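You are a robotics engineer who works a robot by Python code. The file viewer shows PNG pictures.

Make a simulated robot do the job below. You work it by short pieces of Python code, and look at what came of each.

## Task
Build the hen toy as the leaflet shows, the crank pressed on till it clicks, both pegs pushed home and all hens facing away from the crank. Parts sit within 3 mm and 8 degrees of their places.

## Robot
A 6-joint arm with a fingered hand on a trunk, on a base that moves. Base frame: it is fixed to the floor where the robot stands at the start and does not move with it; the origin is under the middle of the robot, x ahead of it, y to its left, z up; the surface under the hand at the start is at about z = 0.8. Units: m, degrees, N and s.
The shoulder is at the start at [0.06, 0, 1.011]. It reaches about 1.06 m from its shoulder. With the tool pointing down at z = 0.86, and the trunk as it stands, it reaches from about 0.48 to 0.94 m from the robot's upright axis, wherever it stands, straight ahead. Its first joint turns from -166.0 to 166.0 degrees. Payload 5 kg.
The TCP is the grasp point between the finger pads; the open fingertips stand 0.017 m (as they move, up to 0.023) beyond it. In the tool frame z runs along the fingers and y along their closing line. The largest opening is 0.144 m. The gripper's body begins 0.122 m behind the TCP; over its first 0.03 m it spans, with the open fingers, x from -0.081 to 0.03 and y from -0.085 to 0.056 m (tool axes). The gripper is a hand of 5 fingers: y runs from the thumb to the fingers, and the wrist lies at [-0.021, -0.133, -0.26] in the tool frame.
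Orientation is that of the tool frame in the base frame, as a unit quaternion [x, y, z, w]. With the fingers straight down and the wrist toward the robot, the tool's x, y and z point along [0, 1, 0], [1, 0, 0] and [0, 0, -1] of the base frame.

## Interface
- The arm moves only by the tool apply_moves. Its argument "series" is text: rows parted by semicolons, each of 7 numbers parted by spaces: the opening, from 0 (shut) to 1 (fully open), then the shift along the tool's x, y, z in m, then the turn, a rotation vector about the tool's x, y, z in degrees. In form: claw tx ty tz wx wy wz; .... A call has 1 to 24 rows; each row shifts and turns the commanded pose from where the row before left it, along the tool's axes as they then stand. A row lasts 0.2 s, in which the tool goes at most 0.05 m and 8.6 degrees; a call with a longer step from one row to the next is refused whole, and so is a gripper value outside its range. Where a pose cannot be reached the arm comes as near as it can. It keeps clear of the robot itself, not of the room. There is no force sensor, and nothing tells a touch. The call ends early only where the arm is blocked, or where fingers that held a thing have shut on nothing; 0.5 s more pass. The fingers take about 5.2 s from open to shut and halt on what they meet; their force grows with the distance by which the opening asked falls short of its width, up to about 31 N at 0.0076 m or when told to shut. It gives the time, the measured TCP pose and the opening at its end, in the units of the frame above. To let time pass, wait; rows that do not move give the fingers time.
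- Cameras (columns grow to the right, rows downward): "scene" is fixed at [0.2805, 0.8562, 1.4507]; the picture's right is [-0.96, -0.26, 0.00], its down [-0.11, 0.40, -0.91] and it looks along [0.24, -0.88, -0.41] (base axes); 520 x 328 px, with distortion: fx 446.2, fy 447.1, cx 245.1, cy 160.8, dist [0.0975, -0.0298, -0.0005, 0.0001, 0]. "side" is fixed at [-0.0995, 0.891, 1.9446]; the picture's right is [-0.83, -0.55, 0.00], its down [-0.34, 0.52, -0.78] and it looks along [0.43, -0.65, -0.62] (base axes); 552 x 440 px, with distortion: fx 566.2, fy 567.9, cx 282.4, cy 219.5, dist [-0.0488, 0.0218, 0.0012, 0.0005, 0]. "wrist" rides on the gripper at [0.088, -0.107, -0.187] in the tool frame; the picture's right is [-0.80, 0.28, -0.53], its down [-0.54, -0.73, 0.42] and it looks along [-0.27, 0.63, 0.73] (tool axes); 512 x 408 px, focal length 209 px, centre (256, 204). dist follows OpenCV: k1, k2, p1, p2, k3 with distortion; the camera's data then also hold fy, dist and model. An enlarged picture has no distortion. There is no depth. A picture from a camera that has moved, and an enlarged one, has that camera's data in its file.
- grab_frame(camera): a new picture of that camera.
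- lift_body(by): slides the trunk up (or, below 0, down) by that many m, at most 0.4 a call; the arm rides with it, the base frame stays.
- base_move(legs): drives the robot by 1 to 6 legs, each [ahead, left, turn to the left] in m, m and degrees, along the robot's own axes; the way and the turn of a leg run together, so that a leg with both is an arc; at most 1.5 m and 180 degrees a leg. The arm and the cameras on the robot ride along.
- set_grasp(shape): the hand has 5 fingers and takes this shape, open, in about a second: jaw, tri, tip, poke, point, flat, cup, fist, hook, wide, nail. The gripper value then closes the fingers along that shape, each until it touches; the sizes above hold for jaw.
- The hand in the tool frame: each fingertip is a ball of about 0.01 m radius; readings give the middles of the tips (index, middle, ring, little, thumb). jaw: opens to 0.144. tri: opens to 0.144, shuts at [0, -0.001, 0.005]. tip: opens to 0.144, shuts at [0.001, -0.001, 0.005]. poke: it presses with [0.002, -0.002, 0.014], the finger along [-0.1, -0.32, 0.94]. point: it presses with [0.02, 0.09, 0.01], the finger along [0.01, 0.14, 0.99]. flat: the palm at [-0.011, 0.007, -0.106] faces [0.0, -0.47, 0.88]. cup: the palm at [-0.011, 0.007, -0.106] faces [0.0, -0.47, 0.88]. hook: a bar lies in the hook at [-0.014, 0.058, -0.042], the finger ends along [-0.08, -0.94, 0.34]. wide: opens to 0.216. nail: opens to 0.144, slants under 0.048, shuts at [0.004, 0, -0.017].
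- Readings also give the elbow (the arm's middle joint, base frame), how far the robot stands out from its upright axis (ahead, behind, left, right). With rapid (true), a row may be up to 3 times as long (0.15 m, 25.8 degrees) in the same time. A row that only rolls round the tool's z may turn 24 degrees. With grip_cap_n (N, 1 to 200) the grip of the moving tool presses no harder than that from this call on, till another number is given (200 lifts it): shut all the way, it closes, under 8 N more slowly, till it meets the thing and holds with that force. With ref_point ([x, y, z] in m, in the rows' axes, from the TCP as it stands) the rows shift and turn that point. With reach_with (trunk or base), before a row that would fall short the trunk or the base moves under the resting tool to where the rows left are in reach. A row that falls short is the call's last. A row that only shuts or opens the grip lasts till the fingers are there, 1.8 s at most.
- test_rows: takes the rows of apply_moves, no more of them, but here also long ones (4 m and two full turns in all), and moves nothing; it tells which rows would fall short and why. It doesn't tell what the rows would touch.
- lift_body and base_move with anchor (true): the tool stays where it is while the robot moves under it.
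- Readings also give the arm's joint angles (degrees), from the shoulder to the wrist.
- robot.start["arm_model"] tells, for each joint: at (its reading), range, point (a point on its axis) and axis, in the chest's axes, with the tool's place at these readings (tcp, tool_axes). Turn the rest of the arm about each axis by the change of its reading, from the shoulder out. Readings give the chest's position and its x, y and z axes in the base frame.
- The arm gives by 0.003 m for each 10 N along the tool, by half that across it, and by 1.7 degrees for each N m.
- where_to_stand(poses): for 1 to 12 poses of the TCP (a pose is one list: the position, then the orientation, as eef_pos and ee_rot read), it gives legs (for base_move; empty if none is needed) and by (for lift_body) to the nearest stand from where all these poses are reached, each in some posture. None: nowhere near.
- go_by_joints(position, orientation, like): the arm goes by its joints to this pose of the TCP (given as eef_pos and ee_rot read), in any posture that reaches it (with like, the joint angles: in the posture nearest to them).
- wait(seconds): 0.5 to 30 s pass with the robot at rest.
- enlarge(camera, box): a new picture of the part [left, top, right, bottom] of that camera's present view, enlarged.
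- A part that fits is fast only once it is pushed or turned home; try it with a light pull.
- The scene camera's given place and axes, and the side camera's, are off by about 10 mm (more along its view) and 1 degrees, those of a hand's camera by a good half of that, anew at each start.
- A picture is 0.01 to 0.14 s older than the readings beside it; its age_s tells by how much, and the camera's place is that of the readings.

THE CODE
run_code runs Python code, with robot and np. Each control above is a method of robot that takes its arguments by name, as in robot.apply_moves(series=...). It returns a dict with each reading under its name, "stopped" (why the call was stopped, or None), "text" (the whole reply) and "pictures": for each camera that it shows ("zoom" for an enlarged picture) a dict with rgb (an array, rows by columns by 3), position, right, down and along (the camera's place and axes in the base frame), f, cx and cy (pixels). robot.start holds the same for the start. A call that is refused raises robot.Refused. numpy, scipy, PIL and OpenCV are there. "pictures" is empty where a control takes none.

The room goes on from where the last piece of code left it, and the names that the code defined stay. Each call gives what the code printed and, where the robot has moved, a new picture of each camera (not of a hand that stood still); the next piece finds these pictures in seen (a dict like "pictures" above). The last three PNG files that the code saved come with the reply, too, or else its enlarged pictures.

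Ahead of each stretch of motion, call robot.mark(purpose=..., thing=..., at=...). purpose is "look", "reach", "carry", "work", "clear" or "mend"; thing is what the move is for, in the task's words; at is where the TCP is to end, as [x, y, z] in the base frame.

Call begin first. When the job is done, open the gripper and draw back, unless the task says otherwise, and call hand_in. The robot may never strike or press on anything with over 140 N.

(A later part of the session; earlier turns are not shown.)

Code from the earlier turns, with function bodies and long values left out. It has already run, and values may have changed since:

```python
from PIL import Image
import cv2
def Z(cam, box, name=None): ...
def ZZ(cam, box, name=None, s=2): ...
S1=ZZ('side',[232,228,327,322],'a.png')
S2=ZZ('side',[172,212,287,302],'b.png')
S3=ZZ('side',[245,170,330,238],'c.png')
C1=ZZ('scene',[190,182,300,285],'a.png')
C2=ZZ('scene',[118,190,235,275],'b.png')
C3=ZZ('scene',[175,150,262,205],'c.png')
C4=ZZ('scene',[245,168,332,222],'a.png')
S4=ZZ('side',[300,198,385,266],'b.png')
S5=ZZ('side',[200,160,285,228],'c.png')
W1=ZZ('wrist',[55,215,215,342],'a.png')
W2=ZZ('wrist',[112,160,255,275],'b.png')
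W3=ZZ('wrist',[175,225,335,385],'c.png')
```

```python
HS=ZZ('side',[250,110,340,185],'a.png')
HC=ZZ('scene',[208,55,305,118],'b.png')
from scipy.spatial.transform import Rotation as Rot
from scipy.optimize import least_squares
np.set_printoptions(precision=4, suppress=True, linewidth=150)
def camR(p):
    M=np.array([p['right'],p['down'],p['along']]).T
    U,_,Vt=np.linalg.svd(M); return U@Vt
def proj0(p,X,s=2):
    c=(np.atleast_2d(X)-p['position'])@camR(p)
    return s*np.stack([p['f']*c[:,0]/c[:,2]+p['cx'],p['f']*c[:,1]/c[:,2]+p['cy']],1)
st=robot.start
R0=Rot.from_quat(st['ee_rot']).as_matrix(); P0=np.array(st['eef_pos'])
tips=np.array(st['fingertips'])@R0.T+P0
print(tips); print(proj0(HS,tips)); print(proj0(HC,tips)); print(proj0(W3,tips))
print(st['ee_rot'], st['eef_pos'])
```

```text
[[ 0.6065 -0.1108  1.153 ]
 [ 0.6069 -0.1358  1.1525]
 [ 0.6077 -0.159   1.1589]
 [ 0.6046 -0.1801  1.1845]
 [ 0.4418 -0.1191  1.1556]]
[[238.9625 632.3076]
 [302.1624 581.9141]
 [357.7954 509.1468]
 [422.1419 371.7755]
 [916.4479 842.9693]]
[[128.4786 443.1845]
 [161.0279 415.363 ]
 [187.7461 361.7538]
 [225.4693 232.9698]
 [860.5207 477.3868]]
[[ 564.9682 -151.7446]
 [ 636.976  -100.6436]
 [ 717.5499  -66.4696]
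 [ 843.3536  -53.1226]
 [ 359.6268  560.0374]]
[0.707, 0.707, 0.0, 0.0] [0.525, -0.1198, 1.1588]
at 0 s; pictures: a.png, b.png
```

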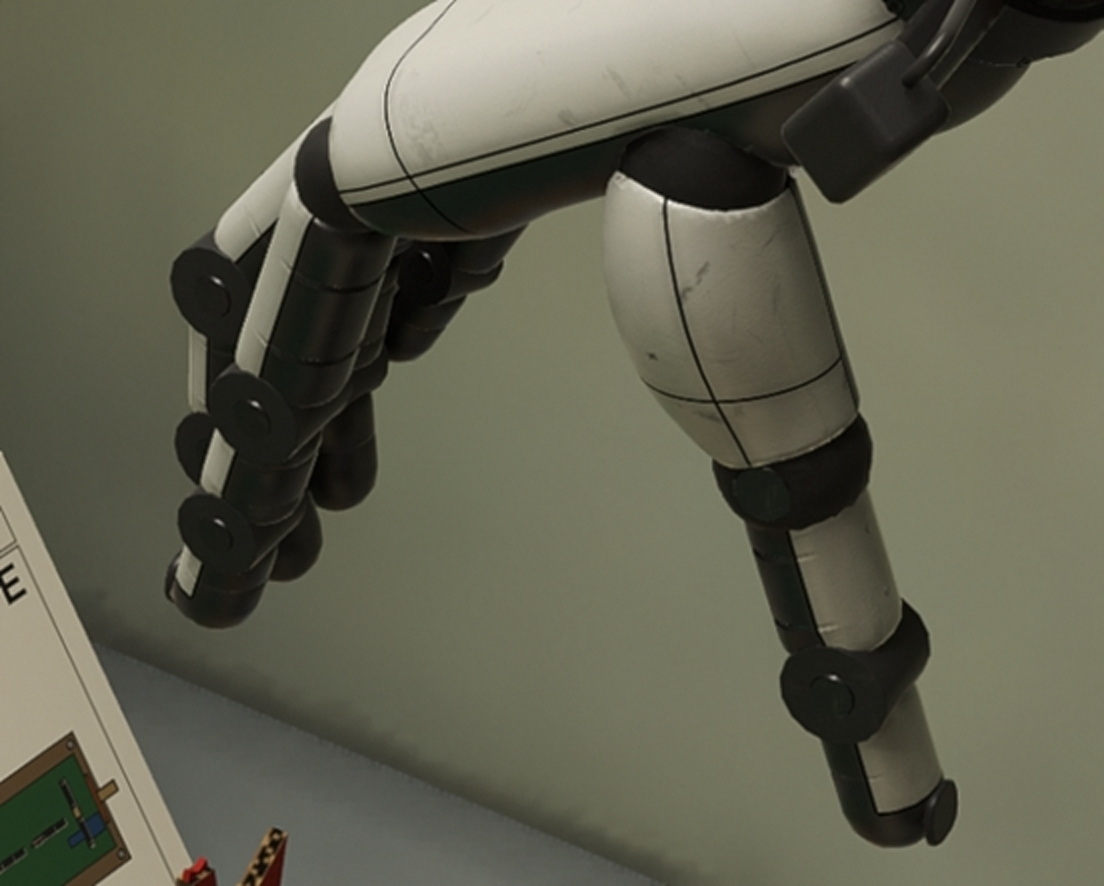

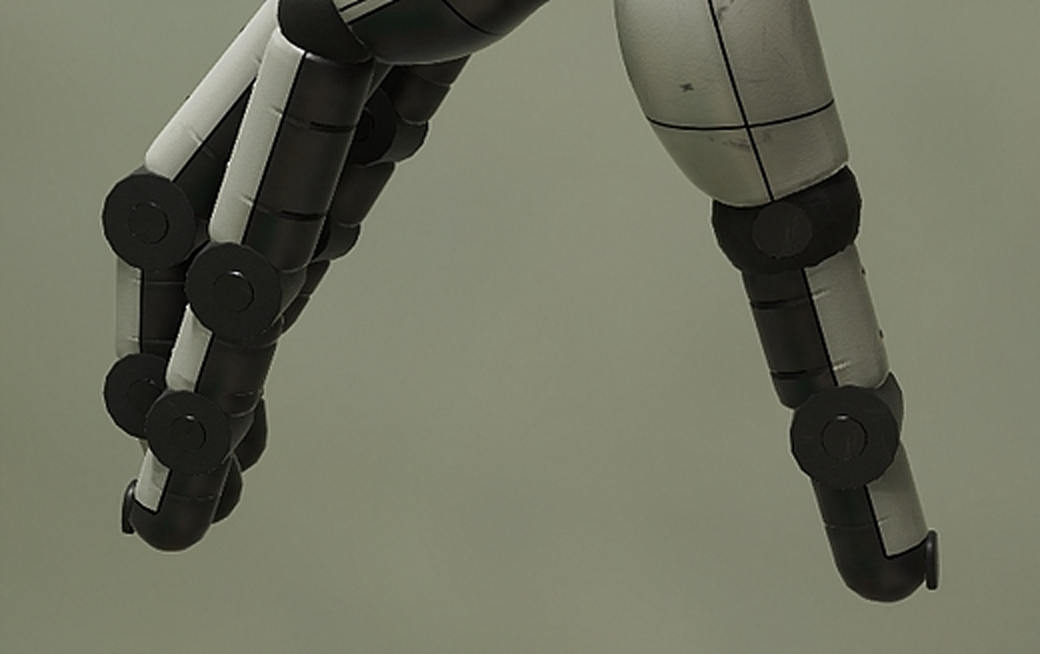

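```python
for p in (S1,S2,S3,S4,S5,HS): p['cam']='side'
for p in (C1,C2,C3,C4,HC): p['cam']='scene'
for p in (W1,W2,W3): p['cam']='wrist'
def ZZ(cam, box, name=None, s=2):
    p=Z(cam,[float(b) for b in box]); p['cam']=cam
    if name: Image.fromarray(cv2.resize(p['rgb'],None,fx=s,fy=s,interpolation=cv2.INTER_CUBIC)).save(name)
    return p
CAL={'scene':np.zeros(6),'side':np.zeros(6),'wrist':np.zeros(6)}
def pose(p,cal=None):
    d=(cal or CAL)[p['cam']]
    if '_R' not in p: p['_R']=camR(p)
    R=p['_R']
    return p['position']+R@d[:3], R@Rot.from_rotvec(d[3:]).as_matrix()
def proj(p,X,cal=None,s=2):
    o,R=pose(p,cal); c=(np.atleast_2d(X)-o)@R
    return s*np.stack([p['f']*c[:,0]/c[:,2]+p['cx'],p['f']*c[:,1]/c[:,2]+p['cy']],1)
def ray(p,uv,s=2):
    o,R=pose(p); d=R@np.array([(uv[0]/s-p['cx'])/p['f'],(uv[1]/s-p['cy'])/p['f'],1]); return o,d/np.linalg.norm(d)
def tri(obs):
    A=np.zeros((3,3));b=np.zeros(3)
    for p,uv in obs:
        o,d=ray(p,uv);M=np.eye(3)-np.outer(d,d);A+=M;b+=M@o
    return np.linalg.solve(A,b)
def onz(p,uv,z):
    o,d=ray(p,uv); return o+d*(z-o[2])/d[2]
OBS={
'B_nl':[(S1,(463,805)),(C1,(574,583)),(W1,(107,379))],
'B_fl':[(S1,(179,641)),(C1,(306,524)),(W1,(381,101)),(S2,(653,817)),(C2,(788,572))],
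'B_nr':[(S1,(932,343)),(C1,(743,255)),(W1,(803,739)),(W3,(131,537)),(S4,(258,861))],
'T_nl':[(S2,(436,796)),(C2,(572,602)),(W2,(91,326)),(C1,(127,549))],
'T_fl':[(S2,(56,572)),(C2,(134,501)),(W2,(373,57))],
'T_nr':[(S2,(1033,278)),(C2,(908,155)),(W2,(789,764)),(S1,(553,111)),(W3,(345,217))],
'T_fr':[(S2,(666,96)),(W2,(939,456))],
'H_nl':[(S3,(601,708)),(C3,(681,552)),(W3,(477,269))],
'H_nr':[(S3,(729,598)),(C3,(752,461)),(W3,(554,317))],
'H_fl':[(S3,(174,506)),(C3,(208,470)),(W3,(552,74))],
'crank_top':[(S4,(698,180)),(C4,(521,97)),(W3,(638,683))],
'L_nl':[(S2,(319,579)),(C2,(411,438)),(W2,(307,205))],
'L_fl':[(S2,(104,459)),(C2,(167,386)),(W2,(452,57))],
'L_nr':[(S2,(815,173)),(C2,(712,94)),(W2,(836,560))],
'L_fr':[(S2,(607,71)),(C2,(501,57)),(W2,(923,397))],
'L_h1':[(S2,(350,403)),(C2,(383,309)),(W2,(526,224))],
'L_h2':[(S2,(469,309)),(C2,(458,229)),(W2,(645,306))],
'L_h3':[(S2,(583,219)),(C2,(529,154)),(W2,(759,385))],
'Bc_nl':[(S1,(470,838)),(C1,(589,604)),(W1,(58,391))],
'Bc_fl':[(S1,(141,648)),(C1,(278,534)),(W1,(378,71))],
'Bc_nr':[(S1,(968,342)),(C1,(766,251)),(W1,(812,774))],
}
KNOWN=[(HS,(217,585),tips[0]),(HS,(280,539),tips[1]),(HS,(336,470),tips[2]),(HS,(889,798),tips[4]),
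(HC,(170,510),tips[0]),(HC,(203,484),tips[1]),(HC,(230,434),tips[2]),(HC,(884,556),tips[4])]
LEVEL=[['B_nl','B_fl','B_nr'],['T_nl','T_fl','T_nr','T_fr'],['H_nl','H_nr','H_fl'],['L_nl','L_fl','L_nr','L_fr','L_h1','L_h2','L_h3'],['Bc_nl','Bc_fl','Bc_nr']]
PT={}
def BA(verbose=True):
    names=list(OBS)
    x0=np.concatenate([CAL['scene'],CAL['side'],CAL['wrist']]+[tri(OBS[n]) for n in names])
    def un(x): return {'scene':x[:6],'side':x[6:12],'wrist':x[12:18]},{n:x[18+3*i:21+3*i] for i,n in enumerate(names)}
    def res(x):
        cal,P=un(x);r=[]
        for n in names:
            for p,uv in OBS[n]: r+=list((proj(p,P[n],cal)[0]-uv)/(1.2 if p['cam']!='wrist' else 1.5))
        for p,uv,X in KNOWN: r+=list((proj(p,X,cal)[0]-uv)/3)
        for g in LEVEL:
            z=np.array([P[n][2] for n in g]); r+=list((z-z.mean())/0.0002)
        for c,k in (('scene',1),('side',1),('wrist',0.6)):
            r+=list(cal[c][:3]/(k*np.array([.007,.007,.012])))+list(cal[c][3:]/(k*0.012))
        return np.array(r)
    s=least_squares(res,x0,x_scale=0.001,loss='soft_l1',f_scale=2)
    cal,P=un(s.x); CAL.update(cal); PT.update(P)
    cov=np.linalg.inv(s.jac.T@s.jac); sd=np.sqrt(np.diag(cov))
    if verbose:
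        print('cost',s.cost,len(s.fun))
        for i,c in enumerate(cal): print(c,cal[c][:3]*1000,np.degrees(cal[c][3:]),'sd',sd[6*i:6*i+3]*1000,np.degrees(sd[6*i+3:6*i+6]))
        for i,n in enumerate(names): print(n,P[n],np.round(sd[18+3*i:21+3*i]*1000,1),[round(float(np.linalg.norm(proj(p,P[n])[0]-uv)),1) for p,uv in OBS[n]])
        print([np.round(proj(p,X)[0]-uv,1).tolist() for p,uv,X in KNOWN])
BA()
```

```text
cost 19.920470877607578 192
scene [ -2.7966 -10.3005 -27.19  ] [ 0.1247 -0.217  -0.5359] sd [3.5014 1.9697 3.7238] [0.1009 0.1789 0.1211]
side [ 8.1969  0.8956 -6.0617] [-0.3553 -0.1326  0.0622] sd [4.3258 2.8652 4.9537] [0.1131 0.1637 0.1361]
wrist [-2.5156 -2.2995 11.8309] [ 0.0271 -0.1608  0.1316] sd [1.9082 1.7639 1.3998] [0.1893 0.1934 0.179 ]
B_nl [0.4788 0.0684 0.8148] [1.1 1.5 1.7] [0.4, 0.5, 0.8]
B_fl [0.583  0.0624 0.8148] [1.2 1.4 1.7] [0.8, 0.6, 0.6, 0.6, 0.5]
B_nr [ 0.4648 -0.1661  0.8148] [1.  1.7 1.7] [0.8, 0.7, 0.4, 1.2, 1.0]
T_nl [0.6456 0.0839 0.8058] [1.3 1.4 1.8] [0.3, 0.6, 0.8, 0.3]
T_fl [0.7997 0.0747 0.8058] [1.7 1.6 1.8] [0.6, 0.7, 1.2]
T_nr [ 0.6288 -0.2009  0.8058] [1.1 1.8 1.8] [0.4, 0.3, 1.1, 0.1, 0.9]
T_fr [ 0.7829 -0.2103  0.8058] [1.6 2.  1.8] [0.2, 0.5]
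H_nl [ 0.6388 -0.2826  0.8061] [1.3 2.1 1.9] [0.3, 0.5, 0.4]
H_nr [ 0.6356 -0.3366  0.806 ] [1.3 2.3 1.9] [0.2, 0.2, 0.9]
H_fl [ 0.773  -0.2906  0.8061] [1.6 2.3 1.9] [0.3, 0.3, 1.0]
crank_top [ 0.4884 -0.4167  0.8348] [1.5 2.6 1.9] [0.0, 0.0, 0.1]
L_nl [0.7117 0.0531 0.8327] [1.4 1.4 1.7] [0.3, 0.4, 1.2]
L_fl [0.7997 0.0485 0.8326] [1.7 1.6 1.7] [1.3, 0.5, 2.8]
L_nr [ 0.6983 -0.1789  0.8328] [1.2 1.8 1.7] [0.6, 0.9, 1.7]
L_fr [ 0.786  -0.1843  0.8327] [1.5 1.9 1.7] [0.4, 0.5, 0.7]
L_h1 [ 0.7529 -0.0115  0.8328] [1.4 1.5 1.7] [0.7, 1.4, 1.2]
L_h2 [ 0.7499 -0.0657  0.8327] [1.4 1.6 1.7] [0.5, 0.6, 1.3]
L_h3 [ 0.7467 -0.1199  0.8327] [1.3 1.7 1.7] [0.2, 0.6, 1.5]
Bc_nl [0.4713 0.0762 0.8132] [1.1 1.5 1.7] [0.5, 0.2, 0.4]
Bc_fl [0.5915 0.0694 0.8133] [1.2 1.4 1.7] [0.3, 0.4, 0.7]
Bc_nr [ 0.4568 -0.1741  0.8132] [1.  1.7 1.7] [0.5, 0.8, 0.9]
[[-0.3, 4.3], [0.0, -0.0], [-0.4, -3.6], [1.0, 0.4], [0.9, 2.7], [-0.5, 0.6], [-1.3, -2.4], [0.0, -1.7]]
at 0 s; pictures: none, as the robot has not moved
```

```python
def toyframe():
    global YAW,RT,OT
    d=(PT['B_nl']-PT['B_nr'])+(PT['T_nl']-PT['T_nr'])+(PT['T_fl']-PT['T_fr'])
    YAW=np.arctan2(-d[0],d[1]); RT=Rot.from_rotvec([0,0,YAW]).as_matrix()
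    OT=(PT['B_fl']+PT['B_nr'])/2; OT[2]=0
    print('yaw',np.degrees(YAW),'O',OT)
toyframe()
T=lambda X:(np.array(X)-OT)@RT*1000
Wd=lambda t:np.array(t,float)/1000@RT.T+OT
def show(n,obs):
    X=tri(obs); print(n,np.round(T(X),1),[round(float(np.linalg.norm(proj(p,X)[0]-uv)),1) for p,uv in obs]); return X
for n in PT: print(n,np.round(T(PT[n]),1))
show('Lwall out bottom near',[(S1,(492,743)),(C1,(574,542))])
show('Lwall out bottom far',[(S1,(250,609)),(C1,(349,494))])
show('Lwall out shoulder near',[(S1,(489,562)),(C1,(576,376))])
show('Lwall out shoulder far',[(S1,(240,429)),(C1,(346,330))])
show('Lwall slot bottom ctr',[(S1,(366,591)),(C1,(459,440)),(W1,(336,244))])
show('Lwall hole ctr out',[(S1,(410,478)),(C1,(506,320))])
show('Rwall in bottom near',[(S1,(861,382)),(C1,(710,284)),(W1,(748,674))])
show('Rwall in bottom far',[(S1,(628,265)),(C1,(511,247)),(W1,(885,428))])
show('Rwall in shoulder near',[(S1,(868,203)),(C1,(714,133))])
show('Rwall in shoulder far',[(S1,(629,89)),(C1,(512,100))])
show('Rwall slot bottom ctr',[(S1,(745,240)),(C1,(611,196)),(W1,(853,535))])
show('Rwall hole ctr in',[(S1,(797,125)),(C1,(654,86))])
show('Ltab top near',[(S1,(413,431)),(C1,(508,279)),(W1,(274,229))])
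show('Ltab top far',[(S1,(315,376)),(C1,(416,261)),(W1,(381,123))])
show('Rtab top near',[(S1,(804,82)),(C1,(658,50)),(W1,(897,575))])
show('Rtab top far',[(S1,(705,34)),(C1,(576,37)),(W1,(957,455))])
show('shaft L end',[(S2,(444,613)),(C2,(540,443))])
show('shaft R end',[(S2,(917,218)),(C2,(815,109)),(W2,(801,649))])
show('collar L',[(S2,(457,604)),(C2,(547,434)),(W2,(272,306))])
show('collar R',[(S2,(890,240)),(C2,(799,123)),(W2,(767,627))])
show('cam1',[(S2,(558,504)),(C2,(610,343)),(W2,(396,376))])
show('cam2',[(S2,(668,421)),(C2,(672,278)),(W2,(531,467))])
show('cam3',[(S2,(802,336)),(C2,(757,202)),(W2,(649,567))])
show('lid slotL near',[(S2,(333,519)),(C2,(408,393)),(W2,(382,212))])
show('lid slotL near2',[(S2,(348,510)),(C2,(416,383)),(W2,(396,222))])
show('lid slotL far',[(S2,(180,434)),(C2,(233,356)),(W2,(480,109))])
show('lid slotL far2',[(S2,(195,424)),(C2,(243,346)),(W2,(493,118))])
show('lid slotR near',[(S2,(730,199)),(C2,(652,124)),(W2,(798,496))])
show('lid slotR near2',[(S2,(743,190)),(C2,(658,116)),(W2,(810,503))])
show('lid slotR far',[(S2,(581,124)),(C2,(496,94)),(W2,(862,380))])
show('lid slotR far2',[(S2,(594,116)),(C2,(504,87)),(W2,(873,387))])
show('lid bottom nl',[(S2,(321,611)),(C2,(412,473))])
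show('base bottom nl',[(S1,(471,871)),(C1,(589,635))])
show('base bottom fl',[(S1,(144,682)),(C1,(280,566))])
```

```text
yaw -3.385136325655071 O [ 0.5239 -0.0519  0.    ]
B_nl [-52.1 117.4 814.8]
B_fl [ 52.2 117.5 814.8]
B_nr [ -52.2 -117.5  814.8]
T_nl [113.5 142.7 805.8]
T_fl [267.9 142.7 805.8]
T_nr [ 113.5 -142.6  805.8]
T_fr [ 267.9 -142.9  805.8]
H_nl [ 128.3 -223.5  806.1]
H_nr [ 128.3 -277.6  806. ]
H_fl [ 262.7 -223.7  806.1]
crank_top [ -13.9 -366.3  834.8]
L_nl [181.3 115.9 832.7]
L_fl [269.4 116.5 832.6]
L_nr [ 181.6 -116.5  832.8]
L_fr [ 269.4 -116.7  832.7]
L_h1 [226.2  53.8 832.8]
L_h2 [226.4  -0.4 832.7]
L_h3 [226.4 -54.7 832.7]
Bc_nl [-60.1 124.7 813.2]
Bc_fl [ 60.3 125.  813.3]
Bc_nr [ -59.7 -126.   813.2]
Lwall out bottom near [-44.3  93.9 814.3] [0.7, 0.5]
Lwall out bottom far [ 44.3  94.7 814.2] [0.4, 0.3]
Lwall out shoulder near [-43.6  92.9 886. ] [0.8, 0.6]
Lwall out shoulder far [ 44.3  94.5 887. ] [0.6, 0.5]
Lwall slot bottom ctr [  1.4  91.7 846.4] [2.6, 1.1, 1.6]
Lwall hole ctr out [-17.8  94.9 905.1] [0.0, 0.0]
Rwall in bottom near [-44.  -90.9 814.2] [0.7, 1.6, 2.1]
Rwall in bottom far [ 44.  -90.3 814.4] [0.8, 0.2, 1.0]
Rwall in shoulder near [-43.9 -90.5 887.5] [0.2, 0.1]
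Rwall in shoulder far [ 44.2 -90.4 886.7] [0.5, 0.3]
Rwall slot bottom ctr [  0.6 -91.9 847.6] [1.6, 1.2, 0.8]
Rwall hole ctr in [-17.8 -90.3 904.8] [0.0, 0.0]
Ltab top near [-17.8  93.  921.2] [0.9, 0.5, 0.5]
Ltab top far [ 17.1  92.4 921.1] [1.8, 0.9, 1.6]
Rtab top near [-17.7 -93.4 919.8] [1.0, 1.2, 2.2]
Rtab top far [ 18.  -92.8 920.3] [0.3, 2.1, 2.9]
shaft L end [142.1 104.5 832.5] [0.5, 0.4]
shaft R end [ 141.8 -119.5  832.7] [1.4, 1.4, 1.3]
collar L [141.3 100.3 833.4] [1.4, 0.9, 0.5]
collar R [ 140.8 -103.6  835.2] [2.0, 1.2, 0.7]
cam1 [141.7  54.2 838.7] [0.8, 0.9, 1.4]
cam2 [145.3  -0.7 829.9] [0.6, 1.2, 0.7]
cam3 [137.4 -55.5 830.2] [0.8, 1.0, 1.4]
lid slotL near [194.5  95.2 833.6] [0.9, 2.5, 1.6]
lid slotL near2 [194.4  89.3 833.4] [1.1, 1.2, 1.7]
lid slotL far [258.   95.1 832.9] [0.4, 0.3, 0.4]
lid slotL far2 [257.7  89.2 833.1] [0.7, 0.5, 0.1]
lid slotR near [194.9 -90.4 832.5] [1.5, 2.6, 1.2]
lid slotR near2 [194.8 -96.  832.8] [0.8, 2.0, 2.0]
lid slotR far [257.9 -90.2 832.9] [0.7, 0.7, 0.2]
lid slotR far2 [257.5 -95.7 833.1] [1.0, 1.0, 1.4]
lid bottom nl [181.9 116.2 819.3] [0.1, 0.1]
base bottom nl [-60.4 124.9 799.7] [0.2, 0.2]
base bottom fl [ 59.9 125.2 799.3] [0.7, 0.6]
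at 0 s; pictures: none, as the robot has not moved
```

```python
print('peg1')
show('head top a',[(S4,(459,719)),(C4,(532,513))])
show('head top b',[(S4,(526,711)),(C4,(588,497))])
show('head top c',[(S4,(508,659)),(C4,(547,464))])
show('head top d',[(S4,(440,667)),(C4,(492,479))])
show('head bot a',[(S4,(456,771)),(C4,(531,572))])
show('head bot b',[(S4,(522,763)),(C4,(585,556))])
show('tip top l',[(S4,(426,630)),(C4,(448,468))])
show('tip top r',[(S4,(460,626)),(C4,(474,461))])
print('peg2')
for n,uv in dict(a=(718,310),b=(772,293),c=(744,257),d=(689,273)).items(): print(n,T(onz(S3,uv,0.8165)))
for n,uv in dict(a=(718,361),b=(771,345)).items(): print(n,T(onz(S3,uv,0.7998)))
show('tip top l',[(S3,(661,253)),(C3,(556,241))])
show('tip top r',[(S3,(688,245)),(C3,(578,235))])
print('crank')
show('top ctr',[(S4,(717,224)),(C4,(524,151)),(W3,(630,687))])
show('handle base',[(S4,(693,254)),(C4,(518,172))])
for uv in [(623,224),(811,226),(717,167),(717,281),(724,223)]: print(T(onz(S4,uv,0.811)))
print(T(onz(S4,(716,317),0.7998)))
print('hens')
for n,a,b in [('red eye',(268,207),(293,139)),('white eye',(424,276),(465,165)),('yel eye',(584,348),(640,192)),
 ('red tail',(347,135),(340,86)),('white tail',(503,203),(508,110)),('yel tail',(663,271),(679,135)),
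 ('yel beak',(553,361),(617,204)),('yel comb',(574,318),(628,163)),('yel neck',(603,366),(654,217)),('yel stem top front',(599,443),(648,294)),('yel breast',(566,428),(629,279)),('yel stem low front',(599,568),(651,433)),('yel stem top rear',(630,416),(668,266)),
 ('holder bottom',(601,669),(668,527)),('holder top',(602,587),(668,438))]:
    show(n,[(S3,a),(C3,b)])
show('leaflet bl',[(S2,(84,456)),(C2,(123,415)),(W2,(514,80))])
show('leaflet br',[(S3,(284,292)),(C3,(242,301))])
for uv in [(905,160),(0,25),(700,650)]: print('table edge',onz(C4,uv,0.8))
FS=ZZ('side',[0,0,552,440],'a.png'); FC=ZZ('scene',[0,0,520,328],'b.png'); FW=ZZ('wrist',[0,0,512,408],'c.png')
```

```text
peg1
head top a [ -62.8 -183.9  815.7] [0.7, 0.7]
head top b [ -74.  -194.8  816.3] [0.7, 0.7]
head top c [ -60.7 -208.2  815.6] [0.8, 0.8]
head top d [ -49.9 -196.   815.9] [0.5, 0.5]
head bot a [ -63.3 -183.9  799.5] [0.2, 0.2]
head bot b [ -74.  -195.2  799.7] [0.2, 0.2]
tip top l [ -34.4 -215.   805.6] [0.6, 0.6]
tip top r [ -39.3 -221.9  804.7] [1.1, 1.0]
peg2
a [ 192.9062 -363.0248  816.5   ]
b [ 185.9773 -377.5561  816.5   ]
c [ 201.1059 -386.2439  816.5   ]
d [ 208.5036 -371.7965  816.5   ]
a [ 192.8066 -363.3894  799.8   ]
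b [ 185.756  -377.4295  799.8   ]
tip top l [ 227.8 -385.9  806.6] [0.7, 0.6]
tip top r [ 224.3 -393.7  805.9] [0.6, 0.6]
crank
top ctr [ -13.  -379.6  812. ] [1.3, 1.7, 0.7]
handle base [ -14.3 -366.4  811.9] [1.0, 0.9]
[   6.2112 -367.0445  811.    ]
[ -31.7098 -394.4002  811.    ]
[  -0.5173 -400.906   811.    ]
[ -24.3399 -361.6162  811.    ]
[ -13.7324 -382.4591  811.    ]
[ -25.0105 -361.7219  799.8   ]
hens
red eye [ 241.1 -238.   900.1] [0.3, 0.3]
white eye [ 192.6 -237.7  900.3] [0.6, 0.6]
yel eye [ 144.2 -237.3  900.4] [0.3, 0.3]
red tail [ 243.7 -273.4  900.4] [1.7, 1.6]
white tail [ 195.2 -273.1  900.7] [0.8, 0.8]
yel tail [ 147.4 -274.1  900.3] [0.6, 0.5]
yel beak [ 147.2 -228.9  900.3] [0.3, 0.2]
yel comb [ 147.4 -237.4  907.9] [0.0, 0.0]
yel neck [ 143.6 -244.7  890.6] [2.0, 1.9]
yel stem top front [ 144.4 -243.6  868.3] [1.3, 1.2]
yel breast [ 146.1 -233.2  877.7] [1.9, 1.7]
yel stem low front [ 145.3 -246.   827.2] [1.3, 1.2]
yel stem top rear [ 142.1 -252.8  872.3] [2.6, 2.4]
holder bottom [ 136.6 -235.2  806.3] [1.3, 1.2]
holder top [ 136.2 -234.6  832.8] [1.0, 1.0]
leaflet bl [301.5  97.8 801.9] [0.8, 0.6, 1.0]
leaflet br [ 289.1 -302.7  815.5] [0.2, 0.1]
table edge [ 0.3897 -0.4783  0.8   ]
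table edge [ 0.6556 -0.4916  0.8   ]
table edge [ 0.4051 -0.2072  0.8   ]
at 0 s; pictures: a.png, b.png, c.png
```

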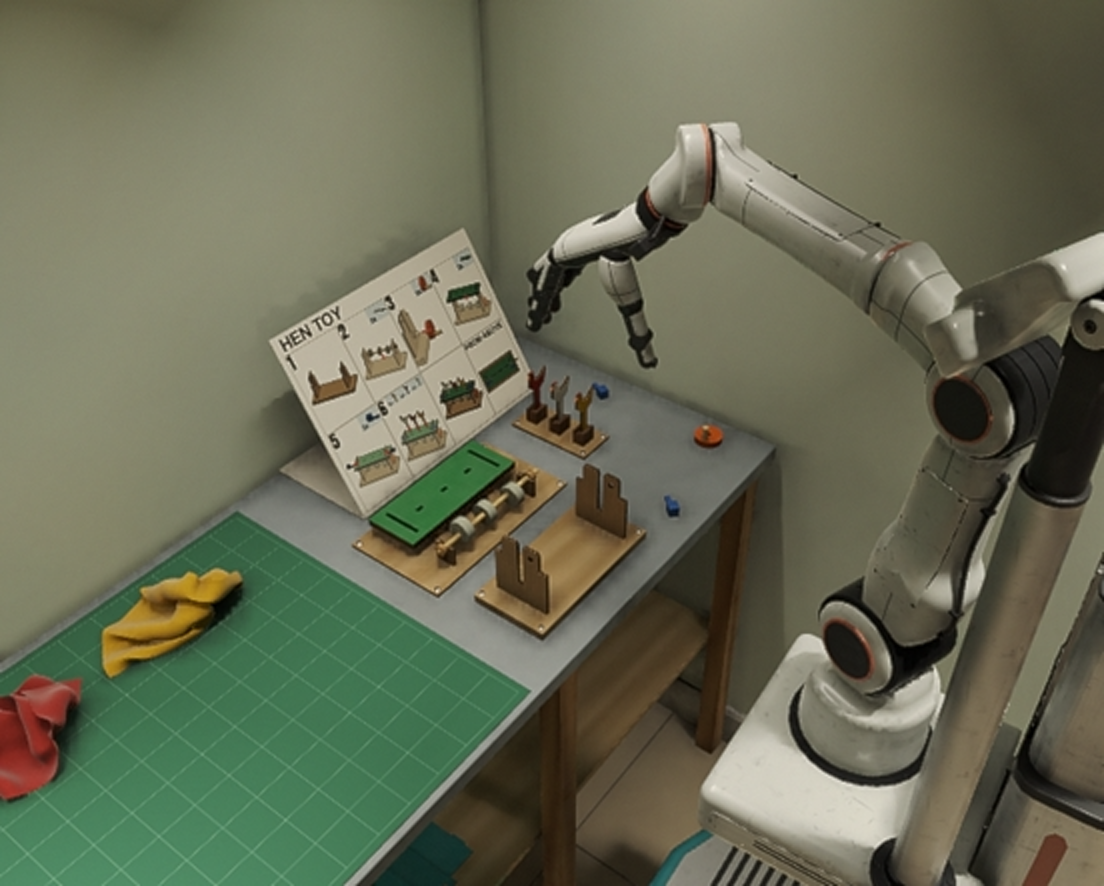

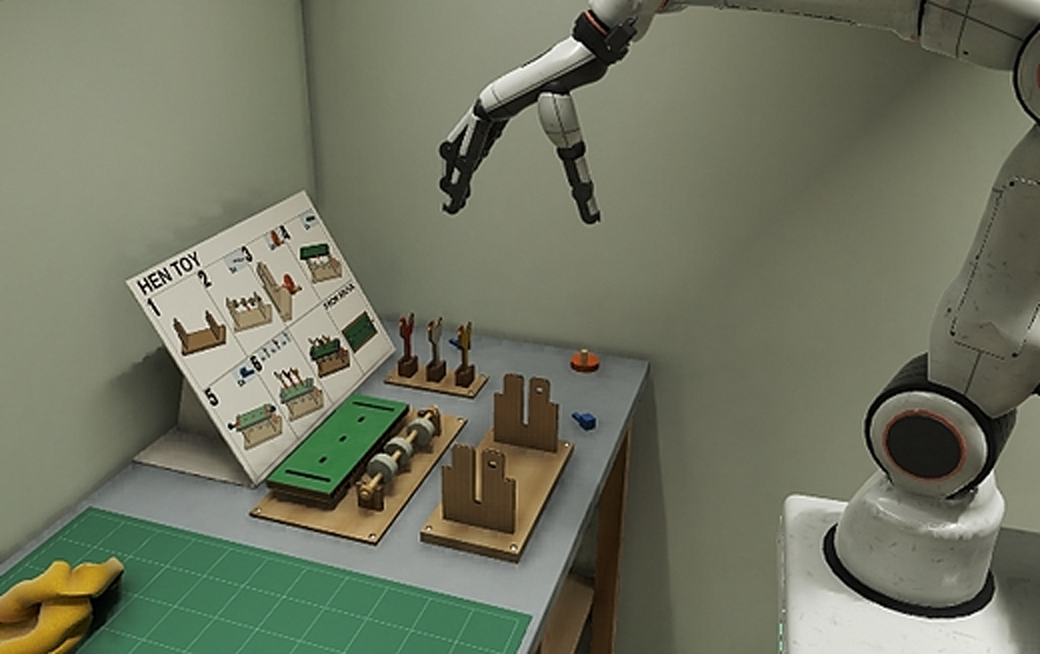

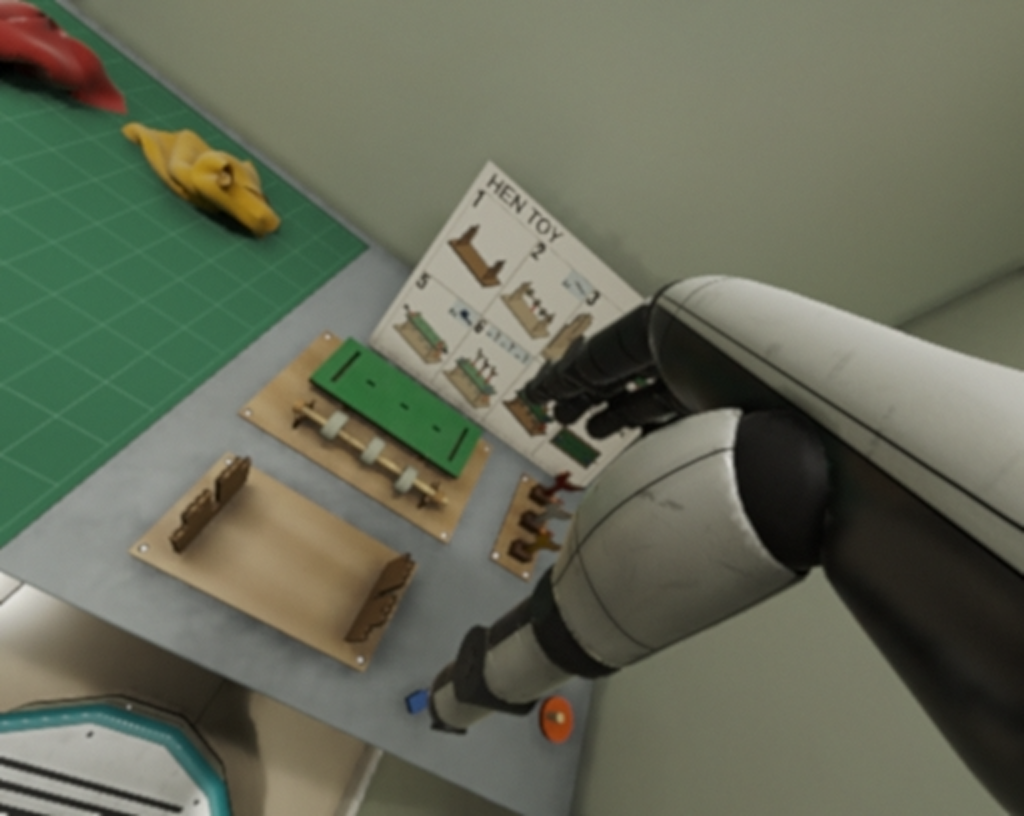

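```python
def f(x):
    r=[]
    for p,uv in [(FS,(481,10)),(FS,(489,250)),(FC,(303,10)),(FC,(317,180)),(FW,(905,324)),(FW,(1020,270))]:
        o,d=ray(p,uv); n=np.array([-d[1],d[0]]);n/=np.linalg.norm(n); r.append((x-o[:2])@n)
    return r
s=least_squares(f,[1,-.5]);print('room corner',s.x,T([*s.x,0]),s.fun)
print(T([0.3897,-0.4783,0.8]),T([0.6556,-0.4916,0.8]),T([0.4051,-0.2072,0.8]))
show('leaf tl',[(FS,(268,340)),(FC,(125,280)),(FW,(489,162))])
show('leaf tr',[(FS,(464,228)),(FC,(304,190))])
AM=st['arm_model']
def fk(q,chest):
    R=np.eye(3);t=np.zeros(3);pts=[]
    for i in range(7):
        a=np.array(AM['axis'][i]);p=np.array(AM['point'][i]);pts.append(R@p+t+chest)
        if np.linalg.norm(a)<.5: continue
        Ri=Rot.from_rotvec(a/np.linalg.norm(a)*np.radians(q[i]-AM['at'][i])).as_matrix()
        t=t+R@(p-Ri@p);R=R@Ri
    return R@np.array(AM['tcp'])+t+chest,R@np.array(AM['tool_axes']).T,np.array(pts)
def ik(P,R,q0,chest):
    def f(x):
        q=np.insert(x,2,0);p,r,_=fk(q,chest)
        return np.r_[(p-P)*5,Rot.from_matrix(r@R.T).as_rotvec()]
    s=least_squares(f,np.delete(np.array(q0,float),2)); return np.insert(s.x,2,0),np.linalg.norm(s.fun)
RD=np.array([[0,1,0],[1,0,0],[0,0,-1.]])
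def ori(yaw=0,pitch=0,roll=0):
    # yaw about vertical from toy axes; pitch: fingers lean toward +y tool; roll: about closing axis, fingers lean toward +x tool
    return RT@Rot.from_euler('z',yaw,degrees=True).as_matrix()@RD@Rot.from_euler('x',-pitch,degrees=True).as_matrix()@Rot.from_euler('y',roll,degrees=True).as_matrix()
ch=np.array(st['chest position'])
def ikpath(P,R,P1=P0,R1=R0,q=st['joint angles'],chest=ch,n=12):
    rv=Rot.from_matrix(R1.T@R).as_rotvec()
    for k in np.linspace(0,1,n)[1:]:
        q,e=ik(P1+(P-P1)*k,R1@Rot.from_rotvec(rv*k).as_matrix(),q,chest)
    return q,e
for n,t,o in [('shaft',(142,20,838),(0,0,0)),('shaft pl',(0,20,856),(0,0,0)),('crank',(-13,-380,813),(0,0,-50)),('crank pl',(0,-120,851),(0,0,40)),
  ('peg1 45',(-62,-196,815),(45,0,0)),('peg1 -135',(-62,-196,815),(-135,0,0)),('peg2 63',(197,-374,815),(63,0,0)),('peg2 -117',(197,-374,815),(-117,0,0)),('peg pl',(-18,-110,915),(0,0,0)),('peg pl180',(-18,-110,915),(179,0,0))]:
    q,e=ikpath(Wd(t),ori(*o)); print(n,np.round(q),round(e,3),np.round(T(fk(q,ch)[2][5])))
```

```text
room corner [ 0.9948 -0.5265] [ 498.0505 -445.9758    0.    ] [ 0.0023 -0.0044 -0.0003  0.0014  0.0006  0.0005]
[-108.7911 -433.6241  800.    ] [ 157.4303 -431.2002  800.    ] [-109.4257 -162.0878  800.    ]
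leaf tl [ 450.9   98.2 1065.8] [0.5, 0.8, 1.2]
leaf tr [ 449.4 -323.8 1065.4] [0.4, 0.4]
shaft [  6.  17.   0. 114.   6.  14. -15.] 0.0 [   9.   -1. 1098.]
shaft pl [  8.  -5.   0. 138.  12.  12. -21.] 0.0 [-133.   -1. 1116.]
crank [  38.   19.    0.  132. -170.   35.   97.] 0.0 [-146. -194.  997.]
crank pl [ 48.  23.   0. 117.  47.  70. -96.] 0.0 [-133. -304. 1037.]
peg1 45 [  49.   18.    0.  117.   29.   66. -139.] 0.0 [-141. -305. 1075.]
peg1 -135 [ 16.  22.   0. 111. -57.  86. 114.] 0.0 [  17.  -87. 1075.]
peg2 63 [  44.   79.    0.   12.    0.  111. -138.] 0.14 [ 116. -472. 1077.]
peg2 -117 [ 24.  68.   0.  31. -69. 104.  68.] 0.0 [ 238. -246. 1075.]
peg pl [ 30.  -8.   0. 132.  28.  32. -62.] 0.0 [-151. -131. 1175.]
peg pl180 [  15.   28.    0.   86.  -52.  129. -236.] 0.0 [ 115.  -91. 1175.]
at 0 s; pictures: none, as the robot has not moved
```

```python
for dz in (-0.15,-0.22,-0.3):
  c=ch+[0,0,dz]; print(dz)
  for n,t,o in [('shaft',(142,20,838),(0,0,0)),('shaft p25',(142,0,838),(0,25,0)),('shaft pl',(0,20,856),(0,0,0)),('shaft pl25',(0,0,856),(0,25,0)),('crank',(-13,-380,813),(0,0,-50)),('crank pl',(0,-120,851),(0,0,40)),
  ('peg1 45',(-62,-196,815),(45,0,0)),('peg2 -117',(197,-374,815),(-117,0,0)),('peg pl',(-18,-110,915),(0,0,0)),('lid',(226,0,830),(0,0,0))]:
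    q,e=ikpath(Wd(t),ori(*o),P1=P0+[0,0,dz],chest=c); print('  ',n,np.round(q),round(e,3),np.round(T(fk(q,c)[2][5])),np.round(T(fk(q,c)[2][3])))
W4=ZZ('wrist',[140,192,226,260],'a.png')
S6=ZZ('side',[198,222,290,296],'b.png')
C5=ZZ('scene',[155,202,242,258],'c.png')
```

```text
-0.15
   shaft [  6.   6.   0. 105.  -6.  37. -15.] 0.0 [   9.   -1. 1098.] [-388.   20. 1209.]
   shaft p25 [  10.   -3.    0.  128.  133.   10. -142.] 0.0 [ -89.  -21. 1018.] [-446.   22. 1217.]
   shaft pl [  8. -17.   0. 126.  -6.  40. -18.] 0.0 [-133.   -1. 1116.] [-533.   30. 1212.]
   shaft pl25 [ 14. -30.   0. 147.  80.  11. -90.] 0.0 [-231.  -21. 1035.] [-607.   52. 1188.]
   crank [  38.   -0.    0.  128. -126.   13.   63.] 0.0 [-146. -194.  997.] [-434.    3. 1216.]
   crank pl [ 48.   9.   0. 111.  34.  81. -81.] 0.0 [-133. -304. 1037.] [-401.  -40. 1206.]
   peg1 45 [  49.    6.    0.  109.   15.   84. -130.] 0.0 [-141. -305. 1075.] [-415.  -28. 1210.]
   peg2 -117 [ 24.  68.   0.  12. -81. 124.  45.] 0.045 [ 224. -239. 1073.] [-146.  -98.  960.]
   peg pl [ 30. -16.   0. 117.   7.  55. -51.] 0.0 [-151. -131. 1175.] [-519.   51. 1213.]
   lid [  8.  20.   0.  88.  -6.  41. -18.] 0.0 [  93.  -21. 1090.] [-308.   11. 1181.]
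-0.22
   shaft [  6.   4.   0.  97. -10.  48. -17.] 0.0 [   9.   -1. 1098.] [-400.   21. 1142.]
   shaft p25 [ 10.  -8.   0. 122.  53.   9. -60.] 0.0 [ -89.  -21. 1017.] [-477.   26. 1148.]
   shaft pl [  8. -19.   0. 118. -10.  52. -20.] 0.0 [-133.   -1. 1116.] [-544.   30. 1139.]
   shaft pl25 [ 14. -34.   0. 140.  32.  19. -46.] 0.0 [-231.  -21. 1035.] [-629.   56. 1107.]
   crank [ 38.  -6.   0. 123. -69.  12.   5.] 0.0 [-146. -194.  997.] [-463.   22. 1148.]
   crank pl [ 48.   5.   0. 105.  29.  88. -75.] 0.0 [-133. -304. 1037.] [-417.  -24. 1141.]
   peg1 45 [  49.    3.    0.  102.   10.   94. -128.] 0.0 [-141. -305. 1075.] [-427.  -16. 1143.]
   peg2 -117 [ 24.  63.   0.  12. -83. 126.  42.] 0.109 [ 205. -229. 1067.] [-155.  -93.  920.]
   peg pl [ 30. -16.   0. 107.   1.  66. -50.] 0.0 [-151. -131. 1175.] [-520.   51. 1143.]
   lid [  8.  19.   0.  80. -10.  52. -20.] 0.0 [  93.  -21. 1090.] [-317.   12. 1115.]
-0.3
   shaft [  6.   4.   0.  86. -14.  62. -21.] 0.0 [   9.   -1. 1098.] [-401.   21. 1062.]
   shaft p25 [ 10. -11.   0. 113.  16.  20. -29.] 0.0 [ -89.  -21. 1017.] [-495.   28. 1067.]
   shaft pl [  8. -18.   0. 106. -14.  65. -23.] 0.0 [-133.   -1. 1116.] [-540.   30. 1060.]
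   shaft pl25 [ 14. -35.   0. 129.  14.  31. -33.] 0.0 [-231.  -21. 1035.] [-635.   57. 1024.]
   crank [ 38.  -9.   0. 115. -37.  21. -33.] 0.0 [-146. -194.  997.] [-481.   35. 1068.]
   crank pl [ 48.   3.   0.  96.  24.  97. -69.] 0.0 [-133. -304. 1037.] [-426.  -15. 1064.]
   peg1 45 [  49.    2.    0.   92.    4.  105. -126.] 0.0 [-141. -305. 1075.] [-430.  -12. 1064.]
   peg2 -117 [ 24.  57.   0.  12. -85. 127.  39.] 0.201 [ 178. -215. 1056.] [-168.  -87.  871.]
   peg pl [ 30. -14.   0.  94.  -6.  79. -51.] 0.0 [-151. -131. 1175.] [-507.   45. 1065.]
   lid [  8.  19.   0.  69. -14.  65. -23.] 0.0 [  93.  -21. 1090.] [-314.   12. 1034.]
at 0 s; pictures: a.png, b.png, c.png
```

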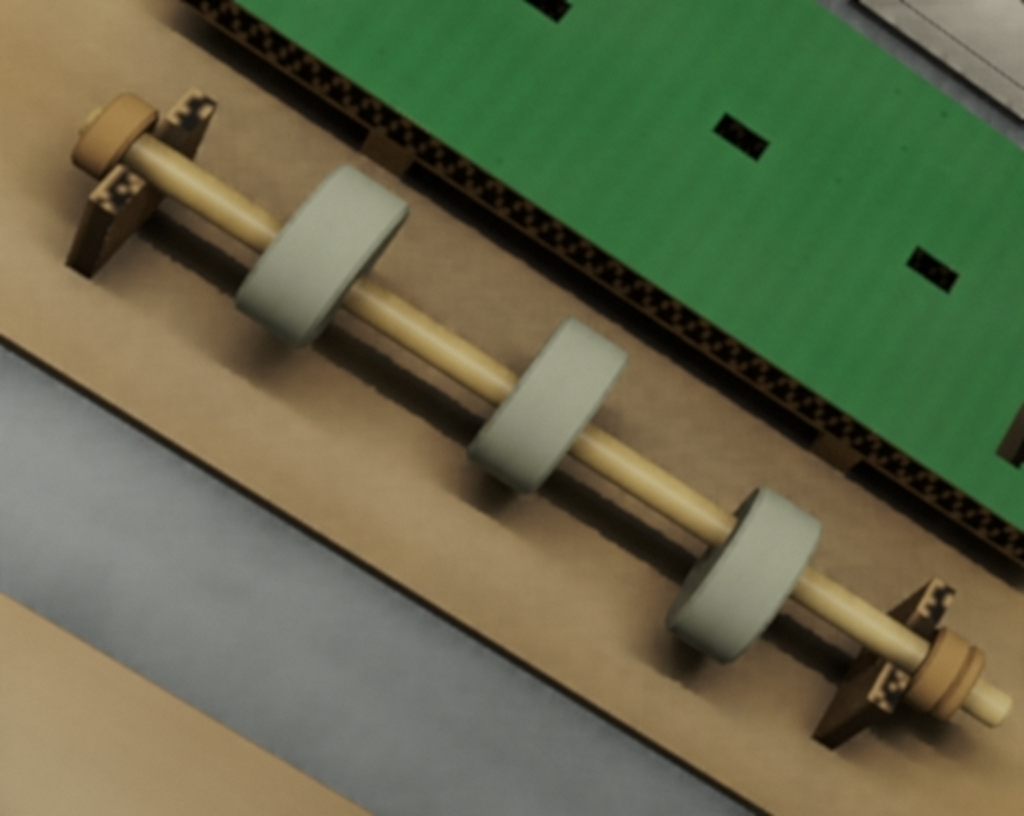

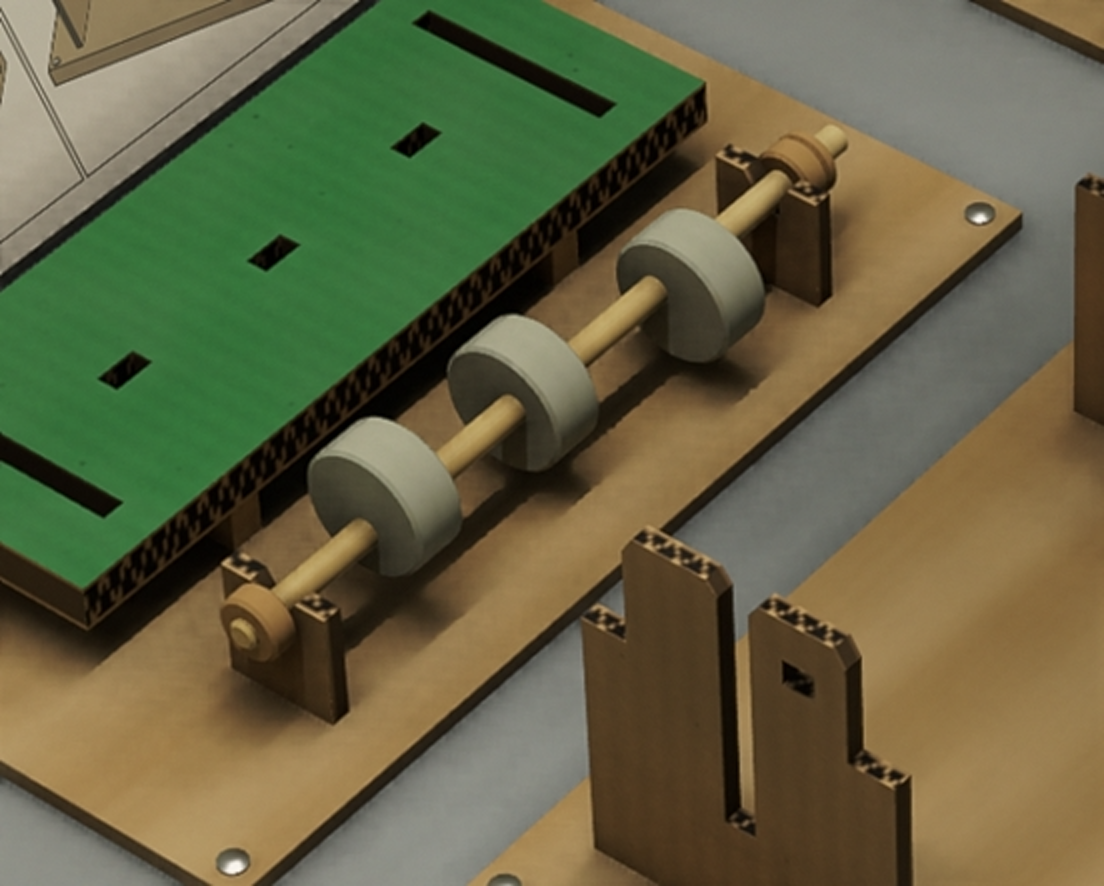

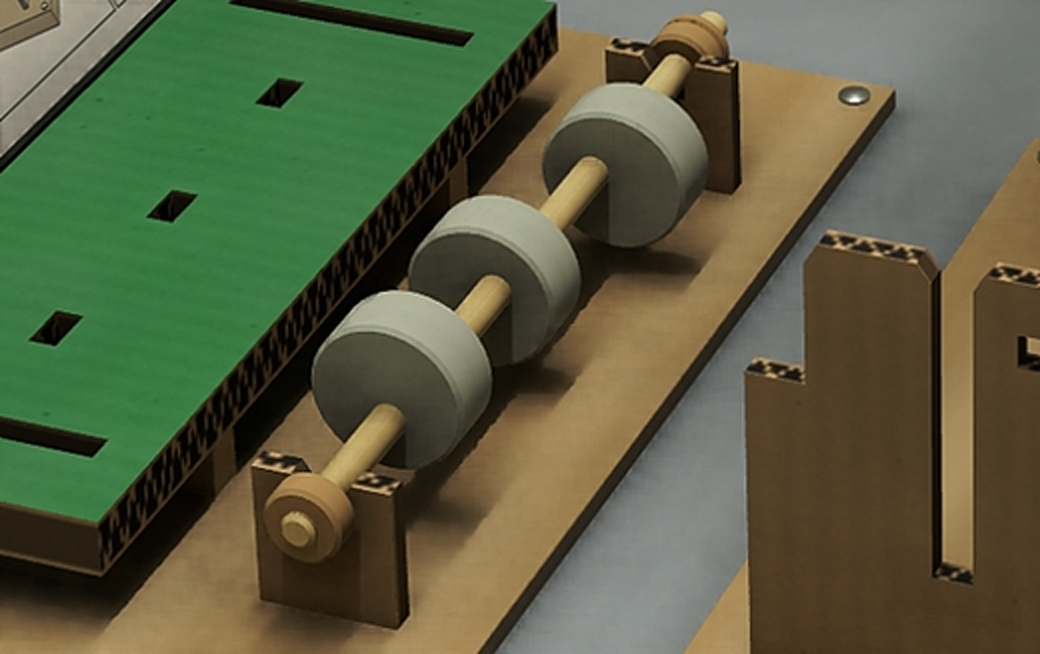

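```python
LAST=st
def upd(r,quiet=False):
    global LAST; LAST=r
    P,R=cur()
    e=Rot.from_matrix((RT@RD).T@R).as_euler('ZXY',degrees=True)
    if not quiet:
        print('t',r['time'],'stopped',r['stopped'],'TCP',np.round(T(P),1),'ypr',np.round([-e[0],-e[1],e[2]],1),'gap',r['finger_gap'],'q',r['joint angles'],'chest',r['chest position'][2])
        print('  tips',np.round(np.array(r['fingertips'])*1000,1).tolist())
    return r
def cur(): return np.array(LAST['eef_pos']),Rot.from_quat(LAST['ee_rot']).as_matrix()
def tipsW():
    P,R=cur(); return np.array(LAST['fingertips'])@R.T+P
robot.mark(purpose='reach',thing='camshaft',at=Wd((142,20,838)).tolist())
r=upd(robot.set_grasp(shape='tip')); print(r['text'])
HS2=ZZ('side',[250,110,340,185],'a.png')
HC2=ZZ('scene',[208,55,305,118],'b.png')
```

```text
t 0.9 stopped None TCP [   4.9  -67.8 1159.1] ypr [ 3.2 -0.   0. ] gap 0.14 q [23.0, -14.2, 0.0, 101.8, -2.9, 68.8, -46.1] chest 1.0118
  tips [[0.0, 75.8, 5.0], [-12.9, -5.1, -61.4], [-36.0, -10.5, -71.4], [-51.9, -12.0, -81.9], [0.7, -83.2, 3.2]]
time: 0.9
eef_pos: [0.5248, -0.1198, 1.1591]
ee_rot: [0.708, 0.706, 0.0, 0.0]
finger_gap: 0.14
shape: tip
fingertips: [[0.0, 0.0758, 0.005], [-0.0129, -0.0051, -0.0614], [-0.036, -0.0105, -0.0714], [-0.0519, -0.012, -0.0819], [0.0007, -0.0832, 0.0032]]
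joint angles: [23.0, -14.2, 0.0, 101.8, -2.9, 68.8, -46.1]
elbow: [0.0149, 0.0184, 1.3669]
trunk travel left (down, up): [-0.42, 0.17]
robot x, y, heading: [0.0006, 0.0007, 0.1]
stands out: [0.615, 0.319, 0.319, 0.319]
chest position: [0.0005, 0.0002, 1.0118]
chest axes: [[1.0, 0.0, -0.0004], [0.0, 1.0, -0.0001], [0.0004, 0.0001, 1.0]]
at 1 s; pictures: scene, wrist, side, a.png, b.png
```

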